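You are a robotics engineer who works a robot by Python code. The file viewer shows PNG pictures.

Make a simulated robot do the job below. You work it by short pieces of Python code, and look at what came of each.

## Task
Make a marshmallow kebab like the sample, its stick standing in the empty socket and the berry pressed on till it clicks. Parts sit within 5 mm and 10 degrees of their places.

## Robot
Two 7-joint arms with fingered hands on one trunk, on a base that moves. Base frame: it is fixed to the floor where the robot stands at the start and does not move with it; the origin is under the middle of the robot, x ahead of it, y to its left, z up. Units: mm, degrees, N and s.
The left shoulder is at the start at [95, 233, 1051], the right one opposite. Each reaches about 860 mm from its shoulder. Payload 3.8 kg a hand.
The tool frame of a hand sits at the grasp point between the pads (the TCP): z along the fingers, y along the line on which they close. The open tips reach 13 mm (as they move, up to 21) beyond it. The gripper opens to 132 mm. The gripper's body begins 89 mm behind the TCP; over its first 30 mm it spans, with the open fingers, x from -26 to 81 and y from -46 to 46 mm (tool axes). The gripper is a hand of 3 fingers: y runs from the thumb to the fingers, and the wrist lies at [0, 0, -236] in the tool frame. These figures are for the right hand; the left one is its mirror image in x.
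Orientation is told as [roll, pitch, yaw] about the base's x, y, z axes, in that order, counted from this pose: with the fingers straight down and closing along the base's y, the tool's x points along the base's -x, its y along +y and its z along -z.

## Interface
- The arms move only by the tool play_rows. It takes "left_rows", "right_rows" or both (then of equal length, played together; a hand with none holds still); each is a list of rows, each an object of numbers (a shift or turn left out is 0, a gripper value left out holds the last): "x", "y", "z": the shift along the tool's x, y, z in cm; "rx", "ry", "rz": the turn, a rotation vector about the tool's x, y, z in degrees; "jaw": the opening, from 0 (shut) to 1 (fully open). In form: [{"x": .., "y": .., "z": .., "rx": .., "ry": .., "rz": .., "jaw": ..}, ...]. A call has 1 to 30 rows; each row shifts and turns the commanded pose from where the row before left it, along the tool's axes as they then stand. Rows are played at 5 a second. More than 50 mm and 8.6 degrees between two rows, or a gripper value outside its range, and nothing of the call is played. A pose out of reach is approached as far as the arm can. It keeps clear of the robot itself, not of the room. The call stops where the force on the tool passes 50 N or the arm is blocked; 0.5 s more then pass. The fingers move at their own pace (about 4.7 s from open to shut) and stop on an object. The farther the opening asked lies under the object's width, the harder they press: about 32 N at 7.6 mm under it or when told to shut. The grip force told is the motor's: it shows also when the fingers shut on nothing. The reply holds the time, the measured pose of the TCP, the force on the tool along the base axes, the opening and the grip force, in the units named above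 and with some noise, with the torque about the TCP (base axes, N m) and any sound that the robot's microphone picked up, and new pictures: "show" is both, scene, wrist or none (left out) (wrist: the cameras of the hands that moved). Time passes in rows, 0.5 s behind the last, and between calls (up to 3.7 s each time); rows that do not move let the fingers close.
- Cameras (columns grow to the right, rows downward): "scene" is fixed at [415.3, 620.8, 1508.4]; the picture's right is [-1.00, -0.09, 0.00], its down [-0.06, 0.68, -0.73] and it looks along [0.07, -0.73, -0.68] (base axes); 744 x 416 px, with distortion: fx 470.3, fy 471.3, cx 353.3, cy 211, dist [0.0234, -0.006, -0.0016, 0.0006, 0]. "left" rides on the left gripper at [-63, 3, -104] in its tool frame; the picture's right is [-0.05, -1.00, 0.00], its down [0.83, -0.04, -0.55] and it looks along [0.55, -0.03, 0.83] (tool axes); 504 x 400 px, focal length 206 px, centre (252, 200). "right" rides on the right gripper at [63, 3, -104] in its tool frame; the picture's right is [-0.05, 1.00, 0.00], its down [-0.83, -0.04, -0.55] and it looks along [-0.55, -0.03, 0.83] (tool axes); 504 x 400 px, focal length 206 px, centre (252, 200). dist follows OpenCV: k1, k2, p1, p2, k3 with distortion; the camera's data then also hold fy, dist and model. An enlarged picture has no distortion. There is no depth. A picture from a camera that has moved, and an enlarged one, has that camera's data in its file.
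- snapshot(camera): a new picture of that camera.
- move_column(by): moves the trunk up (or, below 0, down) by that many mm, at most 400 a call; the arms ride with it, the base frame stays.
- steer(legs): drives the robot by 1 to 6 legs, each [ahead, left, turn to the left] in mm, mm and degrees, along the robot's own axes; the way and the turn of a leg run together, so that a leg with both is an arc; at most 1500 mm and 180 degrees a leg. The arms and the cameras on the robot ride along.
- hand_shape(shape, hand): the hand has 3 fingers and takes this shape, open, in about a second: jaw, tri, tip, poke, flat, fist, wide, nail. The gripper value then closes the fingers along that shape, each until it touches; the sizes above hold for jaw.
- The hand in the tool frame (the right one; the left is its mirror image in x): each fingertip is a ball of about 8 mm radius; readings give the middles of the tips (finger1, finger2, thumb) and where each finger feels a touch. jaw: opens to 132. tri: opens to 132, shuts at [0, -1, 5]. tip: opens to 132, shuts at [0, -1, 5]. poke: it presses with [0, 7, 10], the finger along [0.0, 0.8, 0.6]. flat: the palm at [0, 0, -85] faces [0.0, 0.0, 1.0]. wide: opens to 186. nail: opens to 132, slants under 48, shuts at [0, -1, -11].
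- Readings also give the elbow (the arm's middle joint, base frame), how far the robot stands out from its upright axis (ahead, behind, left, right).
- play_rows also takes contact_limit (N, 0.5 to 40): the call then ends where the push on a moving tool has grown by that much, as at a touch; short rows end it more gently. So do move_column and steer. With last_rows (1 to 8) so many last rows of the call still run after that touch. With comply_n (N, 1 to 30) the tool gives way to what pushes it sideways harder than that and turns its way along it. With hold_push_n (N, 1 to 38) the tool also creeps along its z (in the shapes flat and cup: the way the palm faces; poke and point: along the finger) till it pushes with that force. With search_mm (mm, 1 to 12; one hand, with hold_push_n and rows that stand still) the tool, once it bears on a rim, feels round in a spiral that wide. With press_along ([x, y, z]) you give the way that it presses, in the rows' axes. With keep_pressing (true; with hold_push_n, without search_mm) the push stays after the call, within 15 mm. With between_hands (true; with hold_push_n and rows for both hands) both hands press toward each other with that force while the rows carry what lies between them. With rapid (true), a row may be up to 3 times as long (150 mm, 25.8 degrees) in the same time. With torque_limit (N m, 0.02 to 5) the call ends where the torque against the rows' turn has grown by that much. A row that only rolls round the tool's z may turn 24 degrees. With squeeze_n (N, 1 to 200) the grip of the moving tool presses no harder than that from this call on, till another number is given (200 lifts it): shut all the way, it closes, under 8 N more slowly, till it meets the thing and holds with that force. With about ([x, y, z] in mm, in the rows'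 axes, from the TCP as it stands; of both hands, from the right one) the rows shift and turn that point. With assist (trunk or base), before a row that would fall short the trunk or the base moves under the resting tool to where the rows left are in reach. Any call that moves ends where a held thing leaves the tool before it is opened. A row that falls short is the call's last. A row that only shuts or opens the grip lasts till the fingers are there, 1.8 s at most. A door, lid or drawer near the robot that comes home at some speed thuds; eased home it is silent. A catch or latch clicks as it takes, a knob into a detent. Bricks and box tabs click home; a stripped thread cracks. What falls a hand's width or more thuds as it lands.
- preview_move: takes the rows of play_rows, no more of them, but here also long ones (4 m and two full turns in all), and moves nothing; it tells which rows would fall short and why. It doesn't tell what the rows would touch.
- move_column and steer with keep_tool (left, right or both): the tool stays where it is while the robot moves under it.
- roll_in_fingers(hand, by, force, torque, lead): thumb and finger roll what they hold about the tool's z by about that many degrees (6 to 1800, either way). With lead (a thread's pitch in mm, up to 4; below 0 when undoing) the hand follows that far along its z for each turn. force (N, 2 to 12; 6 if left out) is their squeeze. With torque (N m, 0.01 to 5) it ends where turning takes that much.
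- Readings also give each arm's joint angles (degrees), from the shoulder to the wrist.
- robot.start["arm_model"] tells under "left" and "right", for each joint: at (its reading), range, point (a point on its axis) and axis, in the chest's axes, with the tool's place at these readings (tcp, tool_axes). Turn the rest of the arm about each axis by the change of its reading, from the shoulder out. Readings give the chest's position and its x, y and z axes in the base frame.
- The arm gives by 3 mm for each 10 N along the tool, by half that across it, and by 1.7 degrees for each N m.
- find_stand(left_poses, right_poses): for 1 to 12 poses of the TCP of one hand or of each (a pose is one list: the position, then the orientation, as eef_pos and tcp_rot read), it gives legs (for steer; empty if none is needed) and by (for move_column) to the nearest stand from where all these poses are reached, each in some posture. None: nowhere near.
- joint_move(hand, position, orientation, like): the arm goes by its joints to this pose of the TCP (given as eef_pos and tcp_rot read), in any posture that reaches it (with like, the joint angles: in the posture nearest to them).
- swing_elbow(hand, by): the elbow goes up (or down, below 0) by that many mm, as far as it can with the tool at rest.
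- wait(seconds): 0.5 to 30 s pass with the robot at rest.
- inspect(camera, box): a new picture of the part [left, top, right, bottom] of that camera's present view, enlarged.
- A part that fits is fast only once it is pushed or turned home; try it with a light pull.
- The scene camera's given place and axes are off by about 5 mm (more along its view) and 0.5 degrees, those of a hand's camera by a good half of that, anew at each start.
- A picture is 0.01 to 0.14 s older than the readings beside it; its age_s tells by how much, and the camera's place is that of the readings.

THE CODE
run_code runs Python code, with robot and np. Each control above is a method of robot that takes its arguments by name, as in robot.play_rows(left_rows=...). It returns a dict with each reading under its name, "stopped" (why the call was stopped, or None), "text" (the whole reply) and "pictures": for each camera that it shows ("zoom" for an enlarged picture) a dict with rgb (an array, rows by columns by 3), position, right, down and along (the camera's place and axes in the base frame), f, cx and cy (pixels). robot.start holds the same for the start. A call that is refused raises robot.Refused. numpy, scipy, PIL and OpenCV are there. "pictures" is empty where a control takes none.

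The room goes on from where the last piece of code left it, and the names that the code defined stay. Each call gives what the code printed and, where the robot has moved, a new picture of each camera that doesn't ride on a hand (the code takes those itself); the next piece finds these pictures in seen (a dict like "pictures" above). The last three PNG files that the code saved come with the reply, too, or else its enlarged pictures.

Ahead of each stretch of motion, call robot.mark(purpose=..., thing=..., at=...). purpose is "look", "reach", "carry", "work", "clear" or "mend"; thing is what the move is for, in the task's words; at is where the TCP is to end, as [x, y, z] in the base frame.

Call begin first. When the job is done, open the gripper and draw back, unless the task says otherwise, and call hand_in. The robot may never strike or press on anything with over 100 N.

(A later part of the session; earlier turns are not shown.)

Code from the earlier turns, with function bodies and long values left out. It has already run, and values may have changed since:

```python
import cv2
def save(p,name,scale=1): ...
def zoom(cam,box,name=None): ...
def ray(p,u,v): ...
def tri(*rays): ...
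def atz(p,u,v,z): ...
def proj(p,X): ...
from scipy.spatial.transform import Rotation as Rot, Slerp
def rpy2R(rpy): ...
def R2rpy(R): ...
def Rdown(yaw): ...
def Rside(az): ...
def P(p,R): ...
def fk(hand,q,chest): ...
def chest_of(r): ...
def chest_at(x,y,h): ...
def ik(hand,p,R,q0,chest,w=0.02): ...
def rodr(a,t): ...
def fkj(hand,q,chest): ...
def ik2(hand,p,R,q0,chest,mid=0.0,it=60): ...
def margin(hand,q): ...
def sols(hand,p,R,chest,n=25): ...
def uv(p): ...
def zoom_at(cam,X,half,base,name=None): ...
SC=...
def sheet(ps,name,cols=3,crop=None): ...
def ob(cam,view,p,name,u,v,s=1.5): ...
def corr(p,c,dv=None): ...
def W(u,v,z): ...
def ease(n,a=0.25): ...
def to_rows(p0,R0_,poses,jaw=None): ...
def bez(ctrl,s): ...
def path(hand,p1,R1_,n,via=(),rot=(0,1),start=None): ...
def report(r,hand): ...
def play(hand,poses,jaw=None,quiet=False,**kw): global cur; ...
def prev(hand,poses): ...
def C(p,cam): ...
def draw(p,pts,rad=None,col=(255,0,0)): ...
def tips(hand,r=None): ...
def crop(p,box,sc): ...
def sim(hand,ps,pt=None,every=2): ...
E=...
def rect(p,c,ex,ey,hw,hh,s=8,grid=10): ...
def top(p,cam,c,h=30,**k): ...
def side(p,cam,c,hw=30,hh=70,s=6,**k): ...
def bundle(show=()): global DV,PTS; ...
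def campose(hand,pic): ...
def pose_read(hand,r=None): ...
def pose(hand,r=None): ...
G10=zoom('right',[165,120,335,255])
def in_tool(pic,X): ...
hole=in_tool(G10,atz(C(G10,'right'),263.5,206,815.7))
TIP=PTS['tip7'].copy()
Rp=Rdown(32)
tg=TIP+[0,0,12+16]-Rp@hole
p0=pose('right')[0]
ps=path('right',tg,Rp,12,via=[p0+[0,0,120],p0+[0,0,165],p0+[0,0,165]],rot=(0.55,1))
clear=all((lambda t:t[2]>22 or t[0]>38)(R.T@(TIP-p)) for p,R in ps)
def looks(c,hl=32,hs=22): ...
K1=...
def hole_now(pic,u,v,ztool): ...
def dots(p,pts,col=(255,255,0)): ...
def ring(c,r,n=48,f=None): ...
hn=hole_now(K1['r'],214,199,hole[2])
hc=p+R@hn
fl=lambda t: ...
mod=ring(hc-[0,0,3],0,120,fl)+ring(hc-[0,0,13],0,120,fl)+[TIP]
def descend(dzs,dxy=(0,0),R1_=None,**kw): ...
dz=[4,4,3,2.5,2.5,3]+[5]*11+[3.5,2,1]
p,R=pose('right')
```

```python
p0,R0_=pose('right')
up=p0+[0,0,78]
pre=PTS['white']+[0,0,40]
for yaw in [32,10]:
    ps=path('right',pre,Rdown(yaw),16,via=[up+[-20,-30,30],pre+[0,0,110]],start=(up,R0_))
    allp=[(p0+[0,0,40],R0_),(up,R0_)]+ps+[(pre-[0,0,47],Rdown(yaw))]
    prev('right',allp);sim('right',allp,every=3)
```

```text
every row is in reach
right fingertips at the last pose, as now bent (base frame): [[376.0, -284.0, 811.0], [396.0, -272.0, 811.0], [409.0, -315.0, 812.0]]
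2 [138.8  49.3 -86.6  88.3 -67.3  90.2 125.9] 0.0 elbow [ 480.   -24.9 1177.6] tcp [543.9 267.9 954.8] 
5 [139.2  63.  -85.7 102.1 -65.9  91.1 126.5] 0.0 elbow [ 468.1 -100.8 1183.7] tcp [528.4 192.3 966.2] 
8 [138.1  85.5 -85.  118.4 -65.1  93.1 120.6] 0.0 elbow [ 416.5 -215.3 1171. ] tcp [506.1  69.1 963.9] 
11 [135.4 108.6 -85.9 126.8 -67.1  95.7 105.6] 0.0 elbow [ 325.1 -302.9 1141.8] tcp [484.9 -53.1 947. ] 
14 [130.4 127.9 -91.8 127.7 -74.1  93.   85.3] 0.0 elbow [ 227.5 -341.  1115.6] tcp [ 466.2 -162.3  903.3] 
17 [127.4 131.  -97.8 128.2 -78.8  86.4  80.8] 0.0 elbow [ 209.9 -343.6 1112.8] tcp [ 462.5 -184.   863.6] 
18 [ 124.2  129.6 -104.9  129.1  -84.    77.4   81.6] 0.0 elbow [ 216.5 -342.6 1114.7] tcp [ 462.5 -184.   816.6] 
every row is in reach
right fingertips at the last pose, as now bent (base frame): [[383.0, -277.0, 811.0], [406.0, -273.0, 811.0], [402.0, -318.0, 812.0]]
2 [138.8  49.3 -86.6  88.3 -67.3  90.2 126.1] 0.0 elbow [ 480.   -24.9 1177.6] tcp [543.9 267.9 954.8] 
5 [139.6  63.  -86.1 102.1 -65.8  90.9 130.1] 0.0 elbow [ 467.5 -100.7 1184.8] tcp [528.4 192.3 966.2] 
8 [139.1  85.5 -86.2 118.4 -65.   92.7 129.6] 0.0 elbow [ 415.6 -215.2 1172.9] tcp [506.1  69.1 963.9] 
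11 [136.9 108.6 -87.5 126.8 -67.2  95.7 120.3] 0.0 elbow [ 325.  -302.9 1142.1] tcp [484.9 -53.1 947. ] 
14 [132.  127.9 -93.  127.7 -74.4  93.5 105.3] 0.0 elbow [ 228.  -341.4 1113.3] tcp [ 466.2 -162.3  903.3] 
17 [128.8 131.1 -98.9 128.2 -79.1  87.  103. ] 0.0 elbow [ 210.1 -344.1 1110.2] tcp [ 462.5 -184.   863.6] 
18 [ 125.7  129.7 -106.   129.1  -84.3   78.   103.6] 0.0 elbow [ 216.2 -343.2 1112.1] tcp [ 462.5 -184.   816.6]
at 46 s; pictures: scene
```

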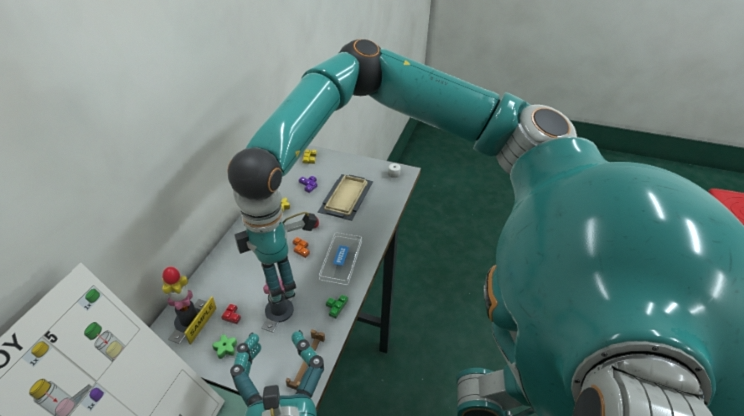

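```python
def poly(hand,wps,R1_,n,rad=40,rot=(0,1),a=0.3):
    p0,R0_=pose(hand);R1_=R0_ if R1_ is None else R1_;w=[p0]+[np.array(x,float) for x in wps];pts=[w[0]]
    for i in range(1,len(w)-1):
        ri,ro=(rad,rad) if np.isscalar(rad) else rad[i-1]
        d0=w[i-1]-w[i];d1=w[i+1]-w[i];A=w[i]+d0*min(1,ri/np.linalg.norm(d0));B=w[i]+d1*min(1,ro/np.linalg.norm(d1))
        pts+=[bez([A,w[i],B],s) for s in np.linspace(0,1,30)]
    pts=np.array(pts+[w[-1]]);L=np.r_[0,np.cumsum(np.linalg.norm(np.diff(pts,axis=0),axis=1)+1e-9)];L/=L[-1]
    sl=Slerp([0,1],Rot.from_matrix([R0_,R1_]))
    return [(np.array([np.interp(s,L,pts[:,k]) for k in range(3)]),sl(float(np.clip((s-rot[0])/(rot[1]-rot[0]),0,1))).as_matrix()) for s in ease(n,a)]
robot.mark(purpose='clear',thing='pink marshmallow',at=(p0+[0,0,78]).tolist())
cur=robot.play_rows(right_rows=[{'jaw':50/132}]);print(cur['stopped'],cur['right_gripper_width'],cur['clock'])
pre=PTS['white']+[0,0,35]
ps=poly('right',[p0+[0,0,105],pre+[0,0,60],pre],Rdown(32),20,rad=[(40,120),(150,55)])
print(max(np.linalg.norm([r['x'],r['y'],r['z']]) for r in to_rows(*pose('right'),ps)))
if cur['right_gripper_width']>45:
    robot.mark(purpose='reach',thing='white marshmallow',at=(PTS['white']+[0,0,-6]).tolist())
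    play('right',ps)
    R12=robot.snapshot(camera='right')['pictures']['right'];save(R12,'a.png',2)
    Lp=robot.snapshot(camera='left')['pictures']['left']
    M=dict(w=zoom_at('right',PTS['white'],35,C(R12,'right')),l=zoom_at('left',TIP-[0,0,35],55,C(Lp,'left')),s=zoom_at('scene',TIP-[0,0,25],26,C(SC,'scene')))
    sheet(list(M.values()),'b.png',2)
```

```text
None 49.3 46.9
4.131335764731037
stopped: None
clock: 51.2
right_eef_pos: [397.0, -298.0, 857.4]
right_tcp_rot: [0.0, -0.3, 32.2]
right_ft_force: [0.0, 0.0, 0.4]
right_moment: [0.0, -0.01, -0.03]
right_gripper_width: 49.4
right_grasp_force: 0.0
right_shape: jaw
right_fingertips: [[11.9, 33.2, 5.1], [-12.2, 33.4, 4.8], [0.5, -34.2, 4.8]]
right_joint angles: [126.4, 131.2, -98.0, 128.5, -79.2, 85.1, 80.5]
right_elbow: [111.6, -385.7, 1117.2]
right joints allow a turn about the tool's z of: [90.0, -250.0]
chest position: [122.1, 159.6, 1040.1]
at 51 s; pictures: scene, a.png, b.png
```

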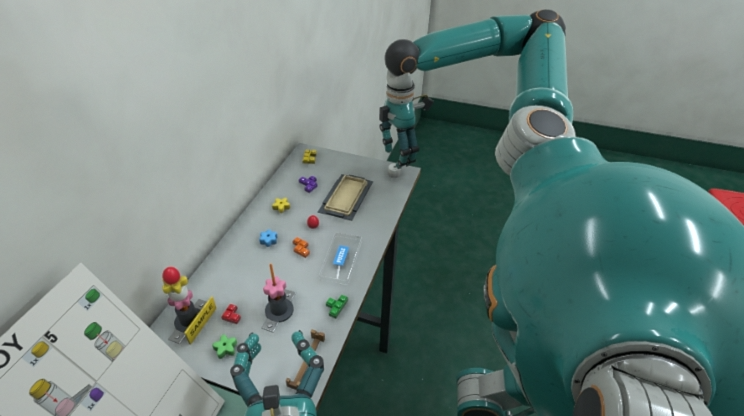

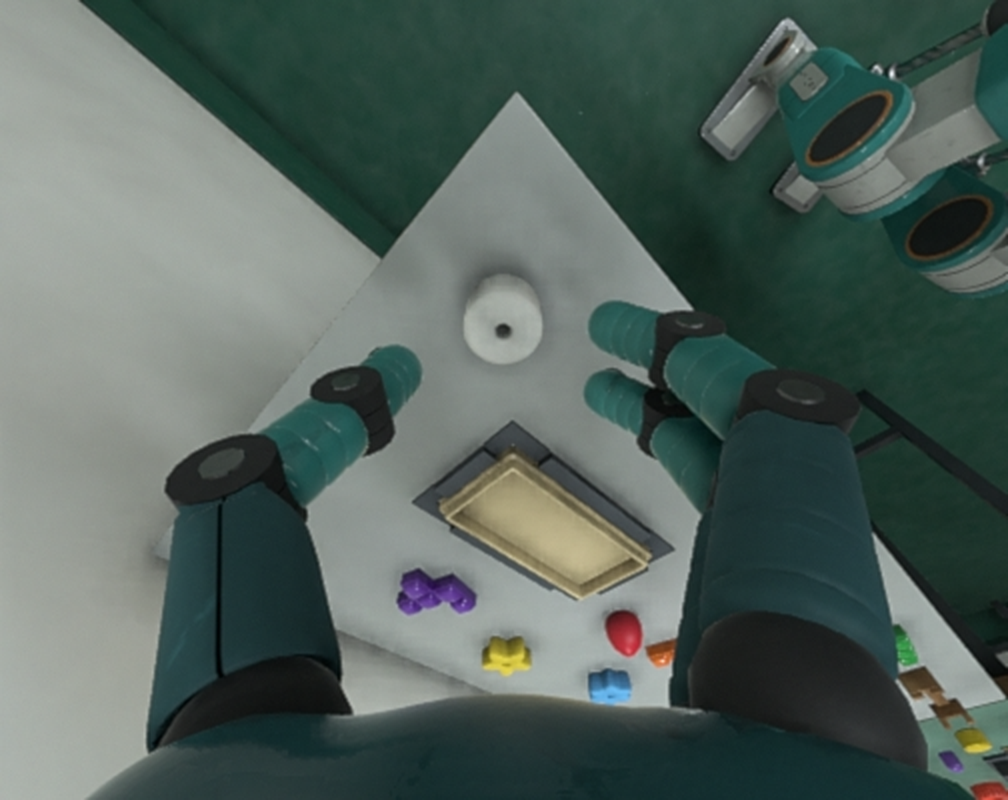

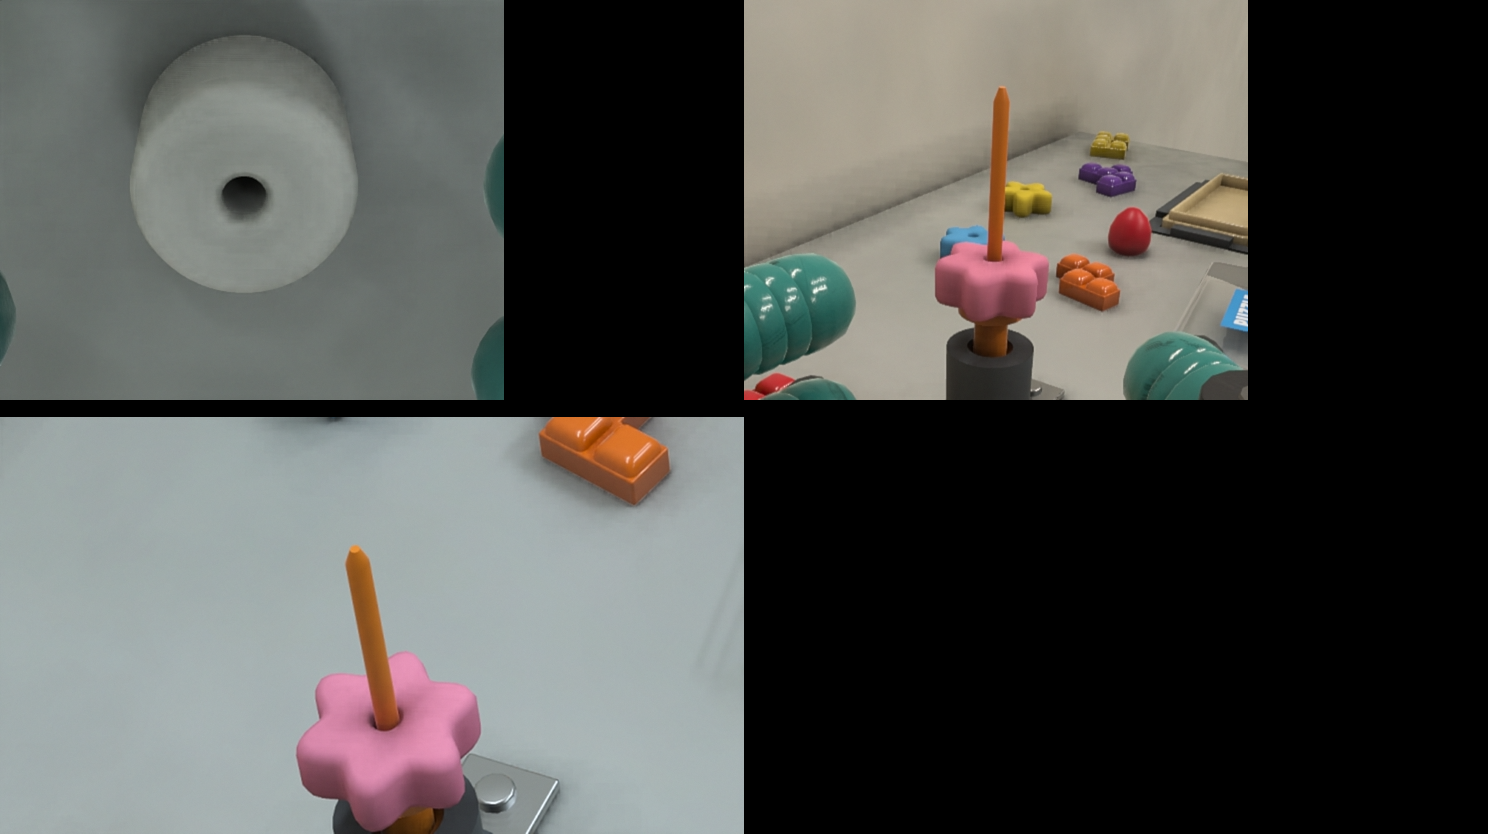

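```python
ob('right','r12',M['w'],'white',244.5,199,2)
bundle(['white','tip7','yellow'])
def tip_from_scene(pic,u,v):
    z=PTS['tip7'][2];return PTS['tip7']+atz(C(pic,'scene'),u,v,z)-atz(C(E['s'],'scene'),371,202,z)
print('tip now',tip_from_scene(M['s'],355,133))
Rg=Rdown(32);g=atz(C(M['w'],'right'),244.5,199,823.7)-Rg[:,1]*1.3;g[2]=817.7
play('right',path('right',g,Rg,5,via=[g+[0,0,20]]))
print(g,pose('right')[0],R2rpy(pose('right')[1]))
G9=zoom('right',[165,120,335,255]);save(G9,'a.png',2)
```

```text
scene [3.89, 2.54, -2.16, 0.67, -0.11, 0.64] [1.25, 1.59, 1.25, 0.1, 0.07, 0.08]
left [1.61, 0.44, -1.82, 0.22, 0.06, -0.03] [0.57, 0.44, 0.39, 0.1, 0.08, 0.08]
right [-0.35, 1.38, -2.49, -0.28, -0.16, 0.16] [0.6, 0.62, 0.59, 0.08, 0.08, 0.08]
white [ 399.4 -297.8  823.5] [0.5 0.6 0.9]
tip7 [597.8 122.6 927.8] [0.5 0.4 0.4]
yellow [ 650.3 -155.9  814.8] [0.6 0.6 0.8]
rms 0.47 []
tip now [597.8 122.8 927.8]
stopped: None
clock: 52.5
right_eef_pos: [399.9, -298.8, 817.2]
right_tcp_rot: [0.2, -0.1, 31.6]
right_ft_force: [0.0, 0.9, -0.3]
right_moment: [0.01, -0.01, 0.02]
right_gripper_width: 49.4
right_grasp_force: 0.0
right_shape: jaw
right_fingertips: [[11.9, 33.2, 5.1], [-12.2, 33.4, 4.8], [0.5, -34.2, 4.8]]
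right_joint angles: [124.3, 129.4, -104.7, 128.6, -83.7, 77.5, 81.7]
right_elbow: [120.6, -387.4, 1114.8]
right joints allow a turn about the tool's z of: [90.0, -250.0]
chest position: [122.2, 159.6, 1039.6]
[ 400.2 -299.2  817.7] [ 400.  -298.4  816.8] [ 0.2 -0.1 31.6]
at 53 s; pictures: scene, a.png
```

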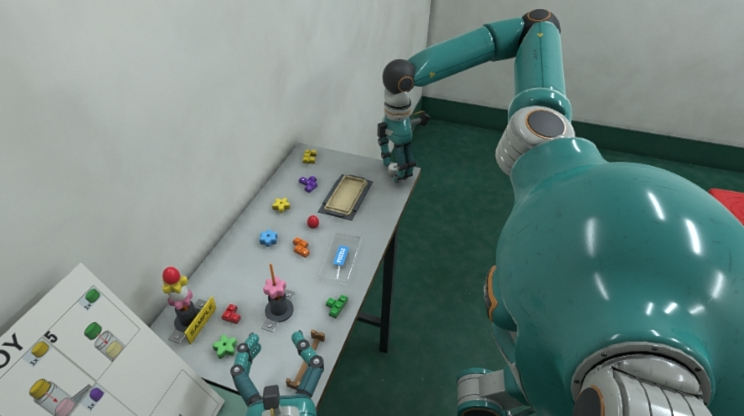

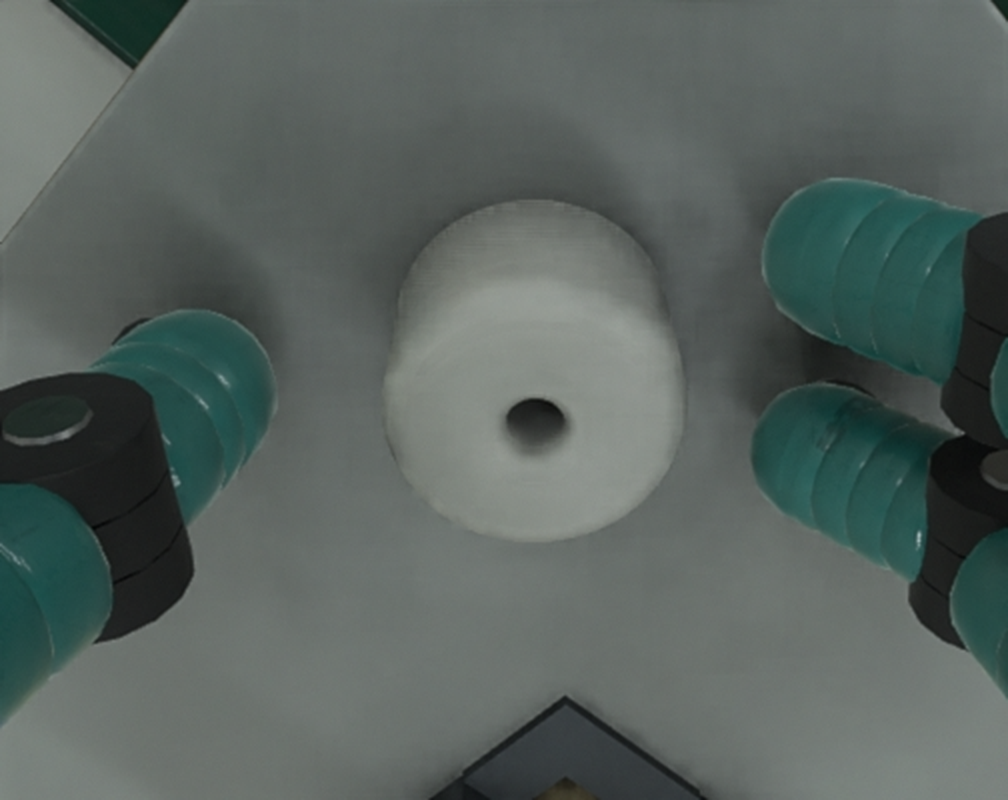

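```python
ob('right','r13',G9,'white',268,213.5,1.5)
cur=robot.play_rows(right_rows=[{'jaw':0}],squeeze_n=10);report(cur,'right')
G10=zoom('right',[165,120,335,255]);save(G10,'b.png',2)
```

```text
stopped: None
clock: 54.2
right_eef_pos: [399.8, -299.0, 817.4]
right_tcp_rot: [0.2, -0.2, 31.6]
right_ft_force: [0.3, 0.6, -0.8]
right_mean force: [0.07, 0.1, -0.02]
right_moment: [-0.01, 0.01, 0.01]
right_gripper_width: 24.5
right_grasp_force: 9.7
right_shape: jaw
right_fingertips: [[11.8, 19.8, 5.4], [-12.6, 19.3, 4.8], [0.1, -18.6, 4.4]]
right_touch: [[8.9, 15.4, 5.2], [-7.1, 15.6, 5.3], [-0.4, -13.7, 4.1]]
right_joint angles: [124.3, 129.4, -104.7, 128.6, -83.7, 77.5, 81.7]
right_elbow: [121.6, -386.2, 1116.6]
right joints allow a turn about the tool's z of: [90.0, -250.0]
chest position: [122.2, 159.6, 1039.6]
at 54 s; pictures: scene, b.png
```

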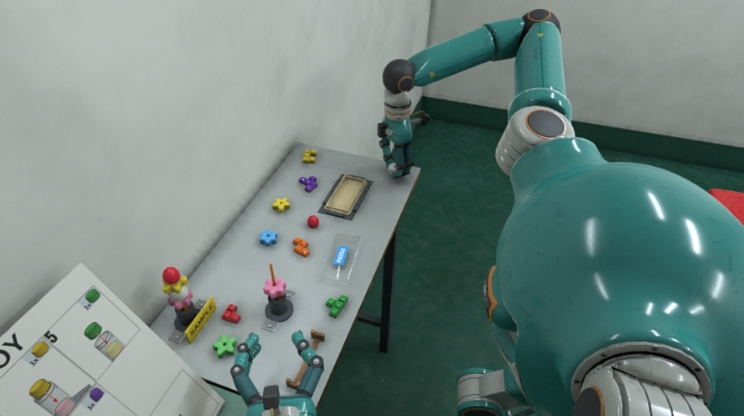

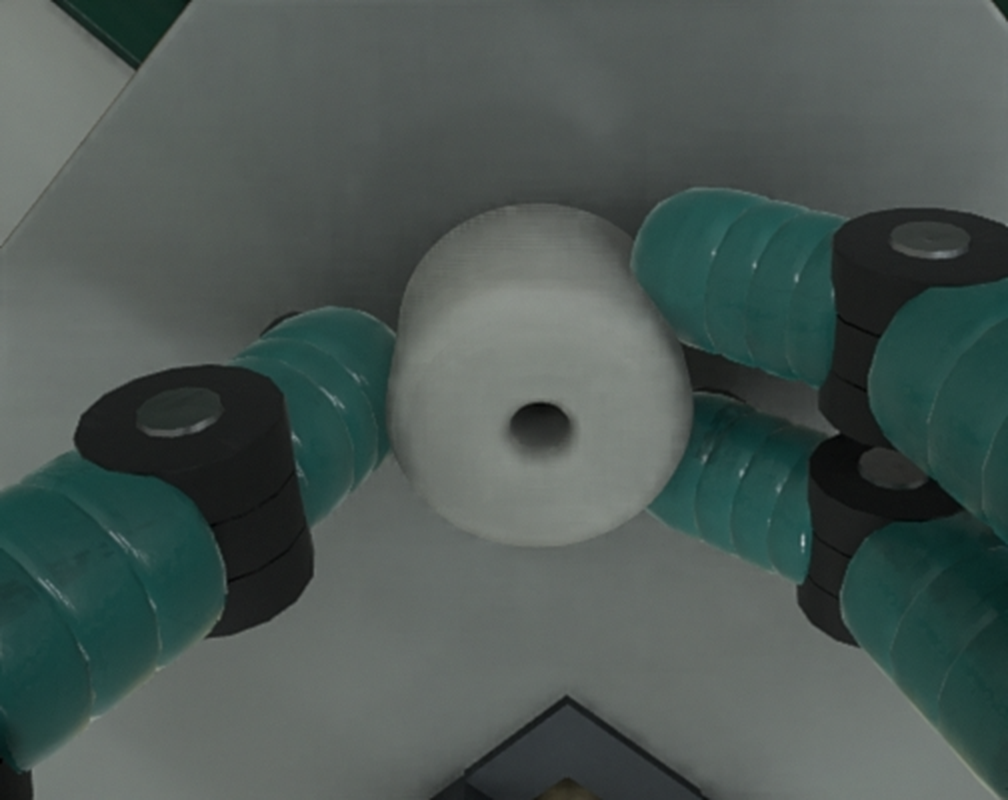

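```python
hole=hole_now(G10,270,215,pose('right')[0][2]-823.6);print(hole)
TIP=np.array([597.8,122.8,927.8])
Rp=Rdown(32);tg=TIP+[0,0,11+24]-Rp@hole
p0=pose('right')[0]
ps=path('right',tg,Rp,18,via=[p0+[0,0,150],tg+[-40,-80,25]])
robot.mark(purpose='carry',thing='white marshmallow',at=(PTS['col7']+[0,0,40]-Rp@hole).tolist())
play('right',ps);print(tg,pose('right')[0],R2rpy(pose('right')[1]))
K1=looks(TIP+[0,0,15]);K1['r2']=zoom('right',[205,85,320,176])
p,R=pose('right');hc=p+R@hole;print(hc)
mod=ring(hc-[0,0,3],15)+ring(hc-[0,0,21],15)+ring(hc,3,16)+[TIP]
fl=lambda t:16.3+3*np.cos(6*(t-np.radians(32)))
sheet([dots(C(K1['l'],'left'),mod),dots(C(K1['r'],'right'),mod),dots(C(K1['r2'],'right'),ring(PTS['col7']+[0,0,13],0,120,fl)+ring(PTS['col7']+[0,0,16],2.5,12)+[PTS['scr+'],PTS['scr-']]),dots(C(K1['s'],'scene'),mod)],'c.png',2)
```

```text
[ 0.2  1.7 -6.5]
stopped: None
clock: 58.3
right_eef_pos: [599.4, 122.2, 954.9]
right_tcp_rot: [0.0, 0.5, 32.3]
right_ft_force: [0.6, 0.1, -0.2]
right_moment: [-0.03, -0.02, 0.03]
right_gripper_width: 24.0
right_grasp_force: 9.6
right_shape: jaw
right_fingertips: [[11.8, 19.8, 5.4], [-12.6, 19.3, 4.8], [0.1, -18.6, 4.4]]
right_touch: [[8.6, 15.8, 4.9], [-8.5, 14.2, 4.9], [-0.1, -12.2, 3.6]]
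right_joint angles: [139.2, 47.8, -87.2, 85.7, -66.8, 90.8, 124.8]
right_elbow: [459.1, -140.5, 1176.6]
right joints allow a turn about the tool's z of: [50.0, -300.0]
chest position: [122.2, 159.6, 1039.7]
[598.9 121.5 956.3] [599.2 122.2 954.9] [ 0.   0.5 32.2]
[598.2 123.5 961.4]
at 58 s; pictures: scene, a.png, b.png, c.png
```

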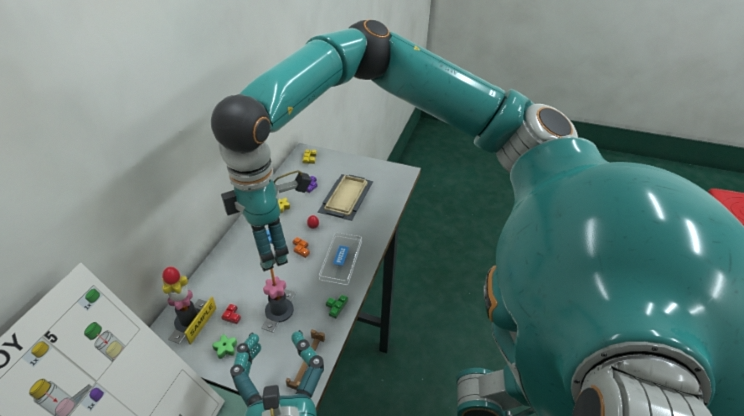

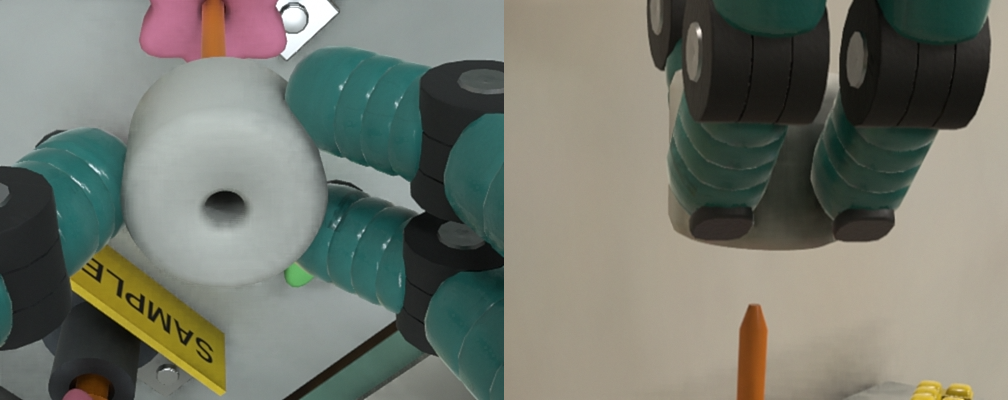

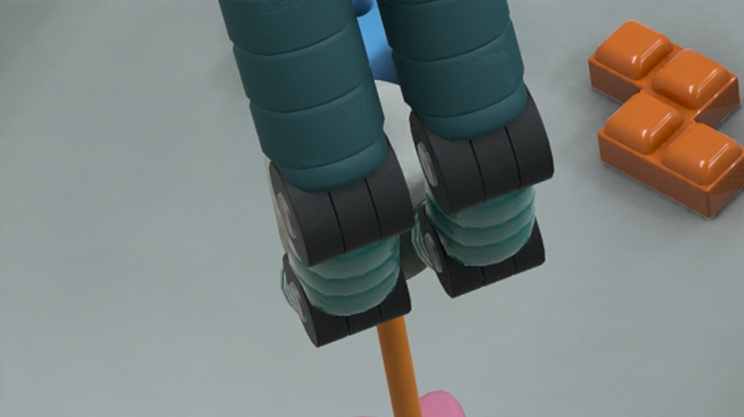

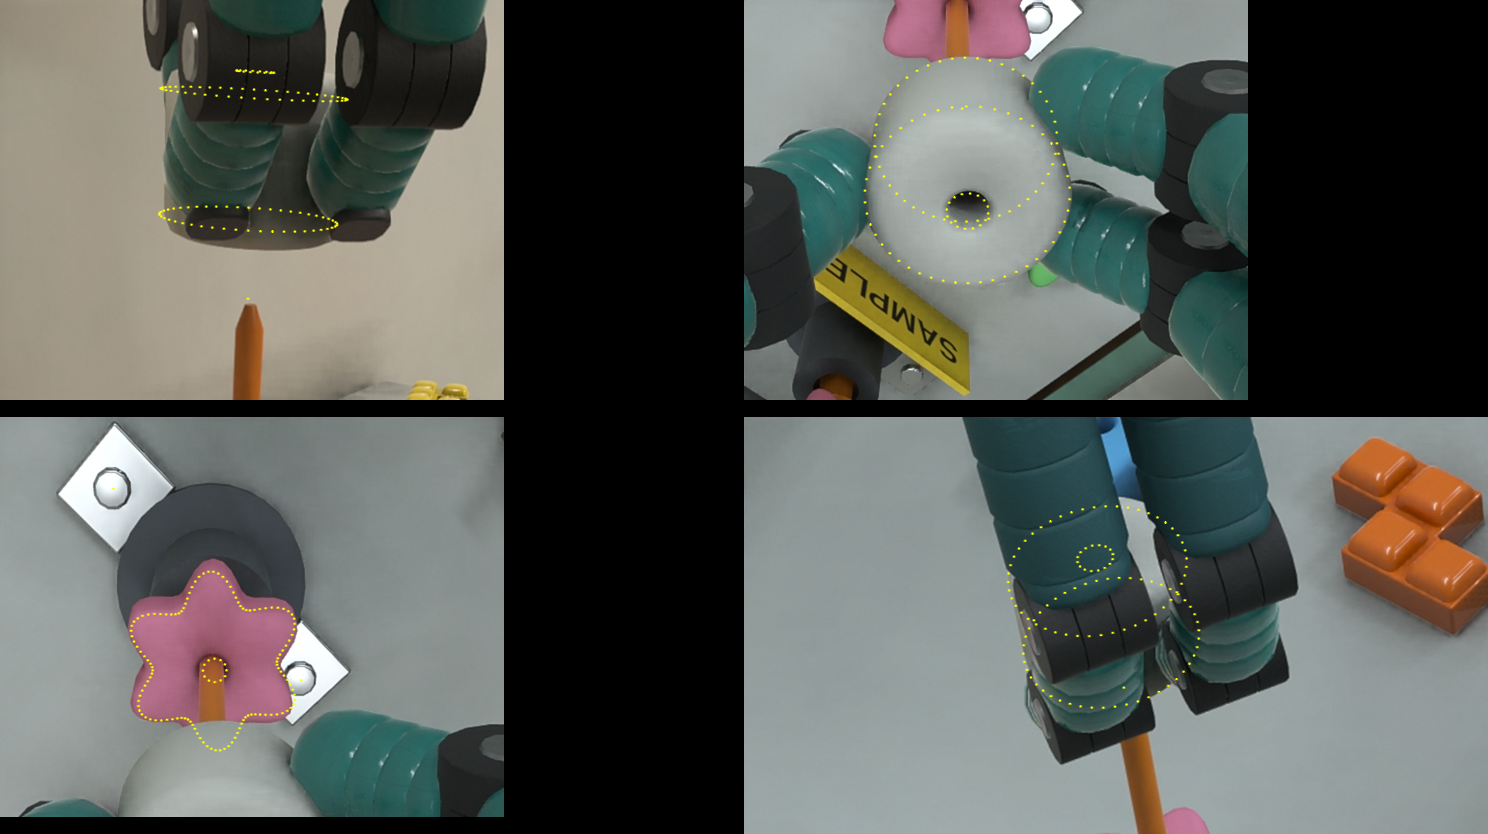

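```python
dz=[3.5,3.5,3,2.5,2.5,3]+[5]*7+[4,3,1.8,1];print(sum(dz))
descend(dz,(-0.3,-0.5),Rdown(32),contact_limit=4)
p,R=pose('right');print('bottom',p+R@hole-[0,0,24],R2rpy(R))
K2=looks(PTS['col7']+[0,0,25])
Y=dict(s=zoom_at('scene',PTS['yellow'],20,C(SC,'scene')));save(dots(C(Y['s'],'scene'),ring(PTS['yellow'],3,16)),'c.png')
```

```text
62.8
stopped: None
clock: 62.1
right_eef_pos: [598.4, 122.2, 891.0]
right_tcp_rot: [-0.2, 0.0, 32.2]
right_ft_force: [0.0, -0.5, 0.3]
right_moment: [0.0, 0.03, 0.02]
right_gripper_width: 24.0
right_grasp_force: 10.1
right_shape: jaw
right_fingertips: [[11.8, 19.8, 5.4], [-12.6, 19.3, 4.8], [0.1, -18.6, 4.4]]
right_touch: [[8.4, 15.7, 5.0], [-7.0, 14.8, 5.2], [-0.2, -12.6, 3.8]]
right_joint angles: [133.8, 47.6, -89.3, 90.2, -71.8, 84.2, 127.3]
right_elbow: [469.1, -142.4, 1150.3]
right joints allow a turn about the tool's z of: [70.0, -300.0]
chest position: [122.2, 159.6, 1039.7]
bottom [597.9 124.1 873.7] [-0.2  0.  32.2]
at 62 s; pictures: scene, a.png, b.png, c.png
```

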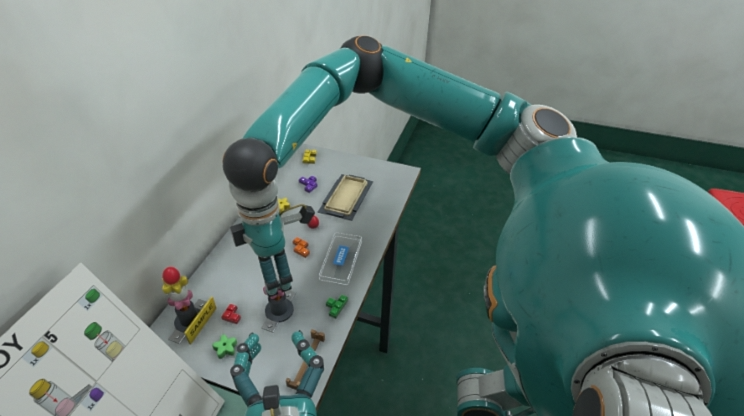

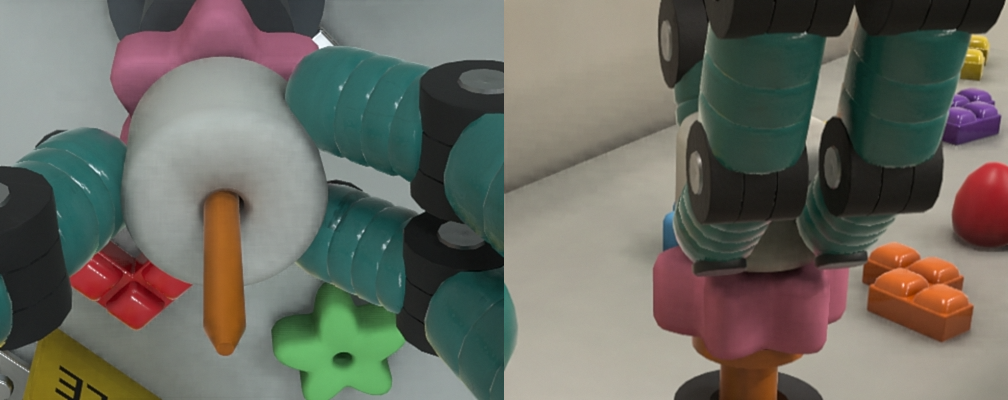

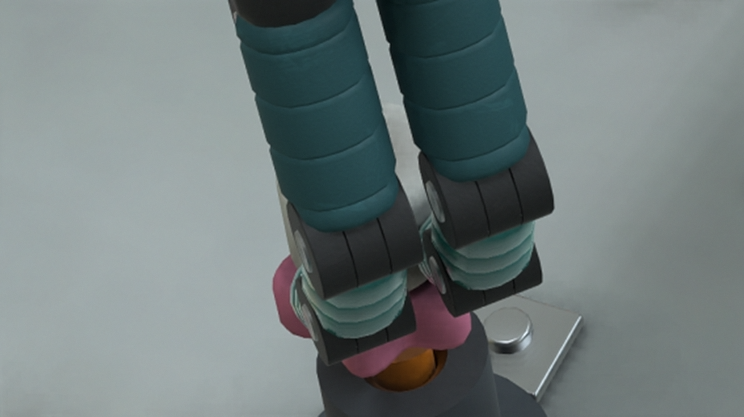

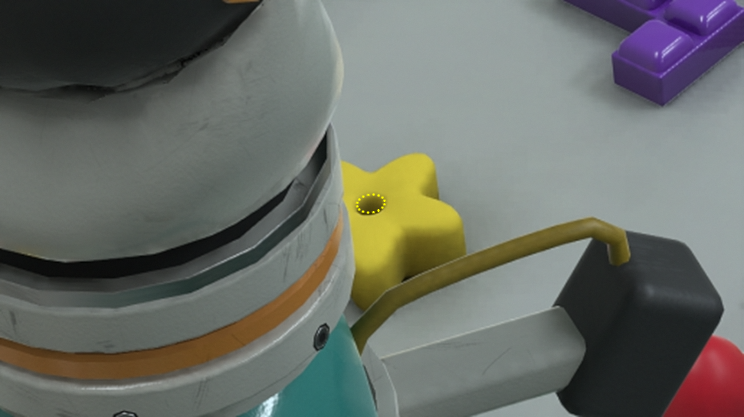

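```python
p0,R0_=pose('right')
pre=PTS['yellow']+[0,0,38];Rg=Rdown(10.5)
def toY(): return poly('right',[p0+[0,0,85],pre+[0,0,50],pre],Rg,16,rad=[(35,90),(110,48)],rot=(0.2,0.9))
t=robot.preview_move(right_rows=to_rows(p0,R0_,toY()+[(pre-[0,0,40],Rg)]))['text'];print(t)
if 'every row' in t:
    robot.mark(purpose='clear',thing='white marshmallow',at=(p0+[0,0,60]).tolist())
    cur=robot.play_rows(right_rows=[{'jaw':50/132}]);print(cur['stopped'],cur['right_gripper_width'],cur['clock'])
    robot.mark(purpose='reach',thing='yellow marshmallow',at=PTS['yellow'].tolist())
    play('right',toY())
    R14=robot.snapshot(camera='right')['pictures']['right'];save(R14,'a.png',2)
    Lp=robot.snapshot(camera='left')['pictures']['left']
    M=dict(w=zoom_at('right',PTS['yellow'],38,C(R14,'right')),l=zoom_at('left',TIP-[0,0,35],55,C(Lp,'left')),s=zoom_at('scene',TIP-[0,0,25],26,C(SC,'scene')))
    sheet(list(M.values())+[top(M['w'],'right',PTS['yellow'])],'b.png',2)
```

```text
every row is in reach
right fingertips at the last pose, as now bent (base frame): [[634.0, -139.0, 807.0], [658.0, -136.0, 807.0], [653.0, -175.0, 808.0]]
None 49.5 63.5
stopped: None
clock: 67.0
right_eef_pos: [649.5, -157.7, 850.9]
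right_tcp_rot: [0.3, -0.3, 10.2]
right_ft_force: [-0.7, 0.9, -0.9]
right_moment: [-0.03, 0.01, 0.03]
right_gripper_width: 49.7
right_grasp_force: 0.0
right_shape: jaw
right_fingertips: [[12.4, 32.9, 5.0], [-11.8, 32.9, 5.5], [-0.5, -34.9, 3.4]]
right_joint angles: [123.5, 78.1, -93.7, 87.4, -75.3, 81.6, 113.9]
right_elbow: [384.6, -301.2, 1124.3]
right joints allow a turn about the tool's z of: [60.0, -280.0]
chest position: [122.2, 159.6, 1040.0]
at 67 s; pictures: scene, a.png, b.png
```

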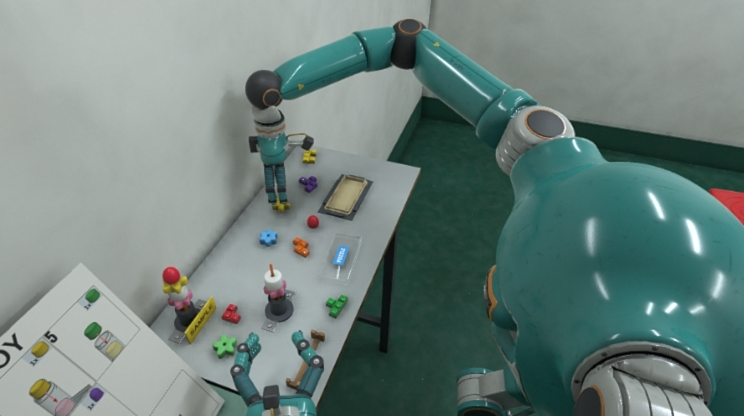

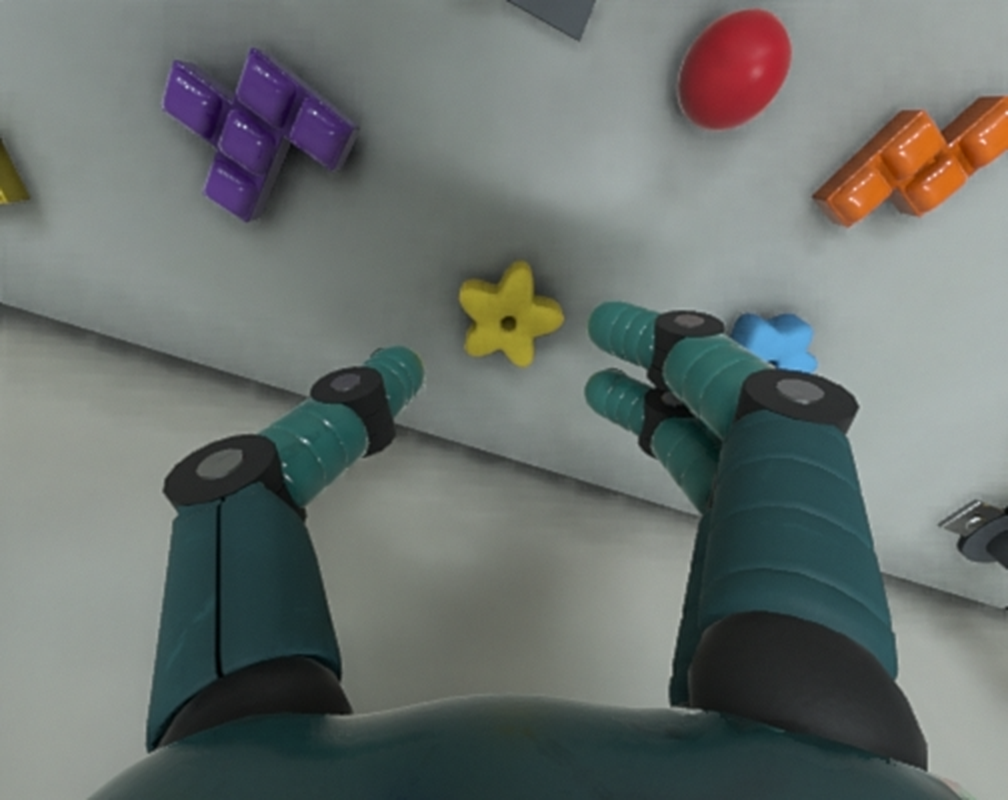

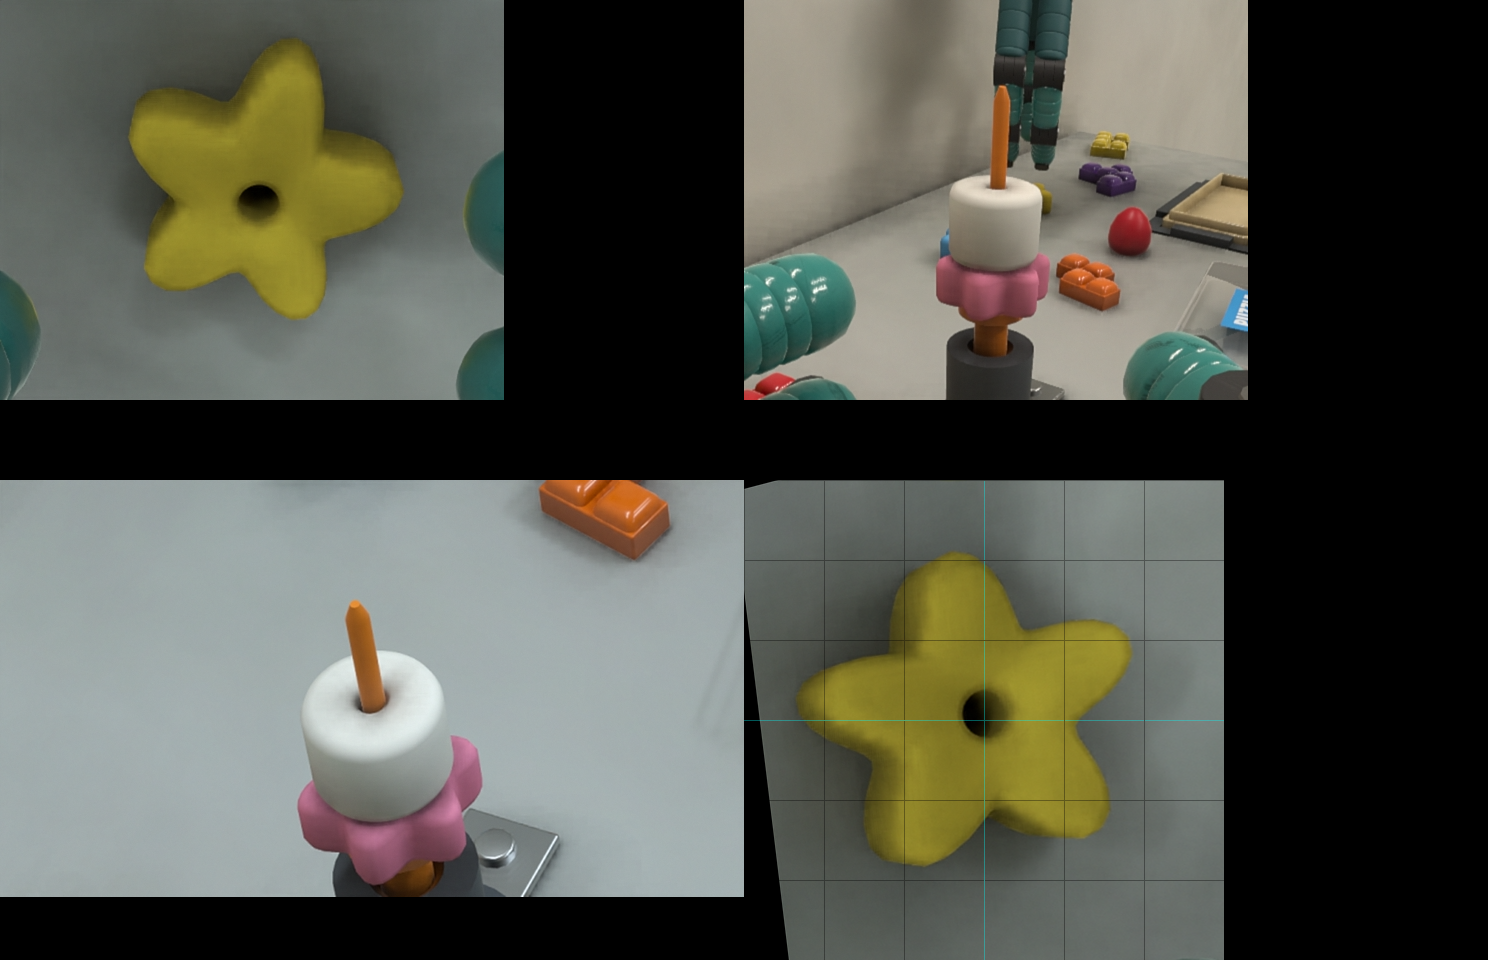

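```python
BR=zoom('right',[325,0,413,70])
TIP=tip_from_scene(M['s'],355,124);print('tip now',TIP)
ob('right','r14',M['w'],'yellow',258.5,204,2)
Rg=Rdown(8.7);g=atz(C(M['w'],'right'),258.5,204,814.8)-Rg[:,1]*1.7;g[2]=814.8
play('right',path('right',g,Rg,5,via=[g+[0,0,20]]))
print(g,pose('right')[0],R2rpy(pose('right')[1]))
G9=zoom('right',[165,120,335,255]);save(G9,'a.png',2)
```

```text
tip now [597.9 122.5 927.8]
stopped: None
clock: 68.5
right_eef_pos: [651.6, -155.8, 814.8]
right_tcp_rot: [-0.2, 0.2, 8.7]
right_ft_force: [0.5, 0.7, -0.2]
right_moment: [-0.05, 0.01, 0.03]
right_gripper_width: 49.7
right_grasp_force: 0.1
right_shape: jaw
right_fingertips: [[12.4, 32.9, 5.0], [-11.8, 32.9, 5.5], [-0.5, -34.9, 3.4]]
right_joint angles: [119.9, 76.5, -94.5, 87.3, -77.0, 78.0, 116.0]
right_elbow: [392.6, -295.3, 1107.8]
right joints allow a turn about the tool's z of: [60.0, -290.0]
chest position: [122.1, 159.6, 1040.0]
[ 650.8 -156.9  814.8] [ 651.6 -155.8  814.1] [-0.2  0.2  8.6]
at 68 s; pictures: scene, a.png
```

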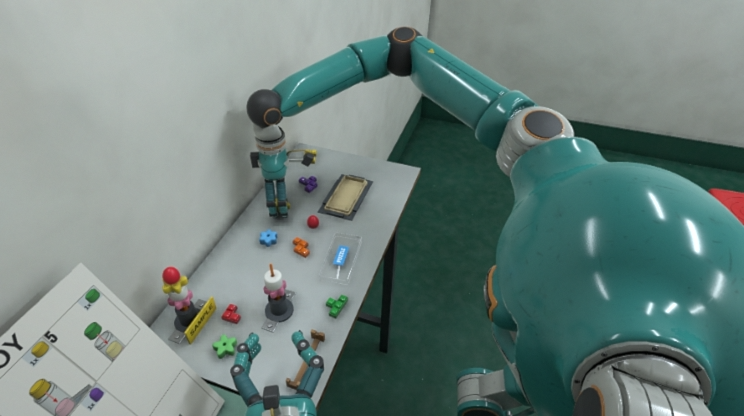

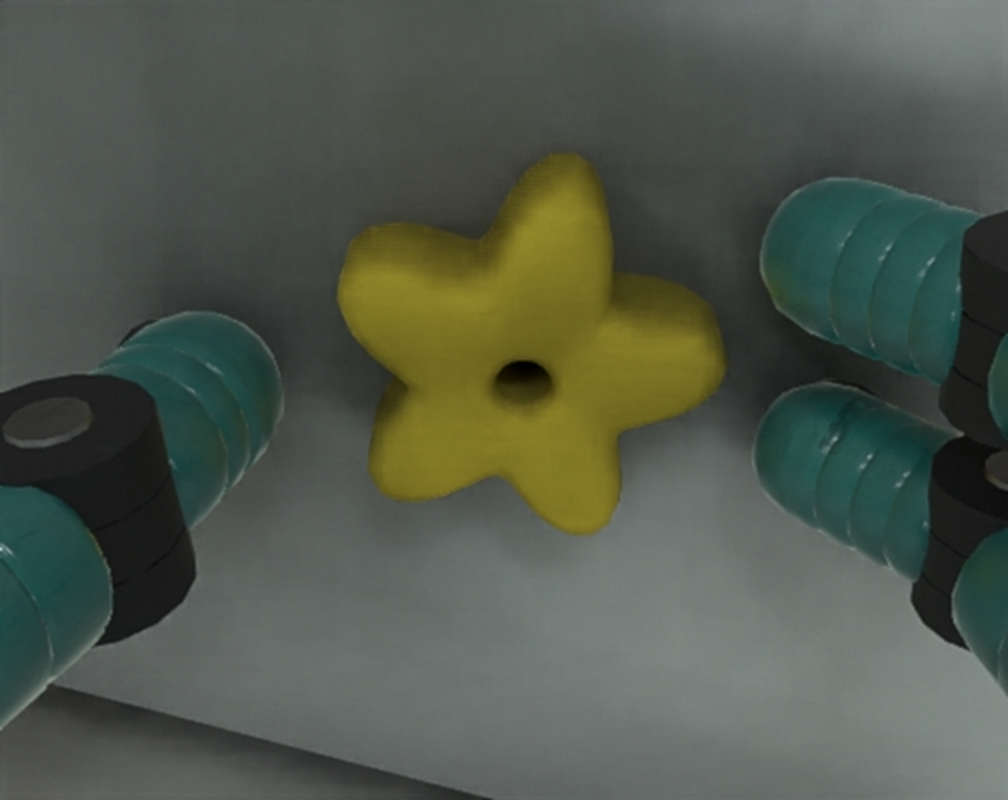

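```python
ob('right','r15',G9,'yellow',261.5,193,1.5)
cur=robot.play_rows(right_rows=[{'jaw':0}],squeeze_n=10);report(cur,'right')
G10=zoom('right',[165,120,335,255]);save(G10,'b.png',2)
```

```text
stopped: None
clock: 70.8
right_eef_pos: [651.6, -155.7, 815.0]
right_tcp_rot: [-0.2, 0.1, 8.6]
right_ft_force: [0.2, 0.0, 0.9]
right_mean force: [0.12, 0.19, 0.92]
right_moment: [0.03, 0.02, 0.01]
right_gripper_width: 20.3
right_grasp_force: 7.3
right_shape: jaw
right_fingertips: [[12.5, 16.4, 5.4], [-12.7, 17.4, 5.0], [-0.3, -19.9, 4.1]]
right_touch: [[9.2, 12.4, 7.1], [-6.9, 14.5, 5.8], [0.6, -15.4, 3.7]]
right_joint angles: [119.9, 76.6, -94.5, 87.3, -77.0, 78.0, 116.0]
right_elbow: [392.6, -295.3, 1107.8]
right joints allow a turn about the tool's z of: [60.0, -290.0]
chest position: [122.1, 159.6, 1040.0]
at 71 s; pictures: scene, b.png
```

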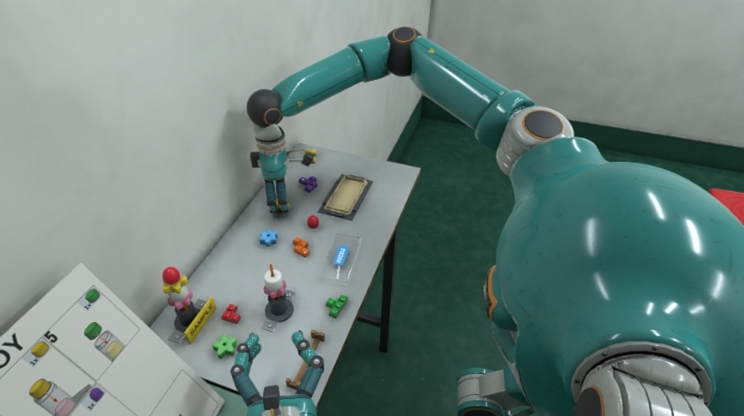

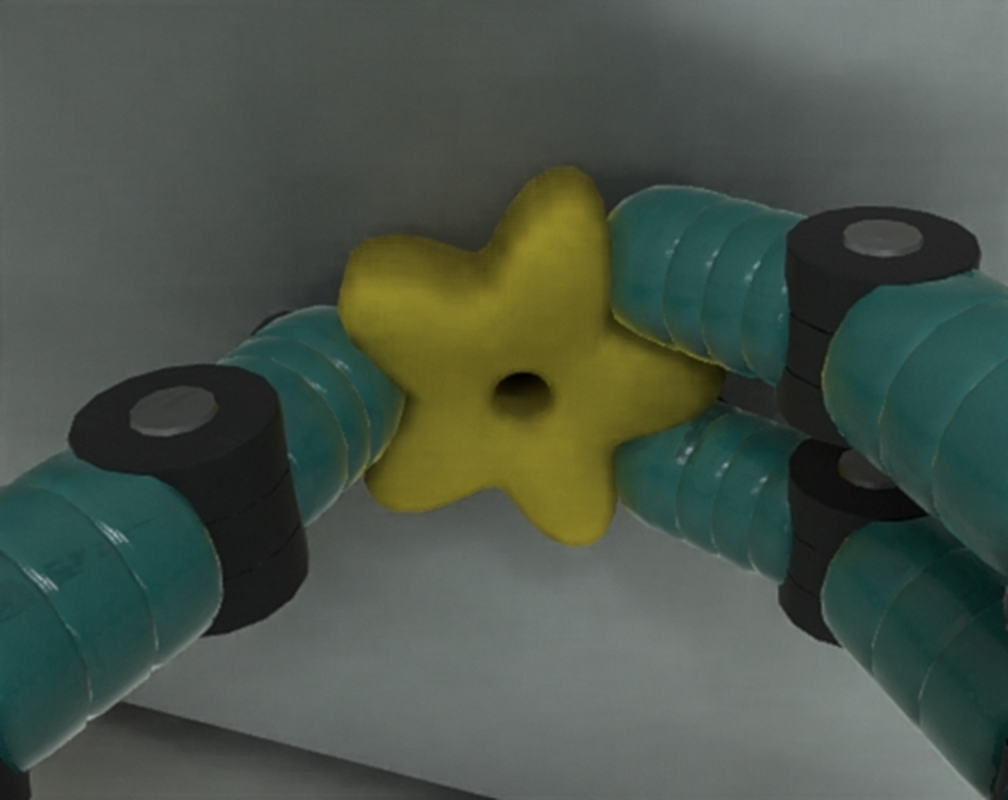

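```python
hole=hole_now(G10,261,199,pose('right')[0][2]-814.8);print(hole)
Rp=Rdown(41);tg=TIP+[0,0,11+15]-Rp@hole
p0=pose('right')[0]
ps=path('right',tg,Rp,16,via=[p0+[0,0,140],tg+[10,-70,25]],rot=(0.1,0.9))
robot.mark(purpose='carry',thing='yellow marshmallow',at=(PTS['col7']+[0,0,55]-Rp@hole).tolist())
play('right',ps);print(tg,pose('right')[0],R2rpy(pose('right')[1]))
K1=looks(TIP+[0,0,12]);K1['r2']=zoom('right',[205,85,320,176])
p,R=pose('right');hc=p+R@hole;print(hc)
fl=lambda t:16.3+4.7*np.cos(5*(t-np.radians(131)))
mod=ring(hc-[0,0,2],0,120,fl)+ring(hc-[0,0,13],0,120,fl)+ring(hc,3,16)+[TIP]
sheet([dots(C(K1['l'],'left'),mod),dots(C(K1['r'],'right'),mod),dots(C(K1['r2'],'right'),ring(PTS['col7']+[0,0,37],15)+ring(PTS['col7']+[0,0,40],2.5,12)+[PTS['scr+'],PTS['scr-']]),dots(C(K1['s'],'scene'),mod)],'c.png',2)
```

```text
[ 0.4 -0.  -0.5]
stopped: None
clock: 74.5
right_eef_pos: [596.1, 122.2, 954.1]
right_tcp_rot: [0.1, 0.0, 41.2]
right_ft_force: [-0.3, 0.1, 0.7]
right_moment: [0.01, 0.02, 0.01]
right_gripper_width: 20.3
right_grasp_force: 6.5
right_shape: jaw
right_fingertips: [[12.5, 16.4, 5.4], [-12.7, 17.4, 5.0], [-0.3, -19.9, 4.1]]
right_touch: [[9.0, 12.0, 6.4], [-6.9, 14.3, 5.2], [1.4, -15.0, 3.7]]
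right_joint angles: [137.8, 48.2, -85.4, 86.9, -68.1, 91.0, 116.8]
right_elbow: [463.1, -140.0, 1173.2]
right joints allow a turn about the tool's z of: [60.0, -290.0]
chest position: [122.0, 159.6, 1040.6]
[598.1 122.8 953.3] [596.5 122.5 954.6] [ 0.1 -0.  41.1]
[596.3 122.2 955.1]
at 74 s; pictures: scene, a.png, b.png, c.png
```

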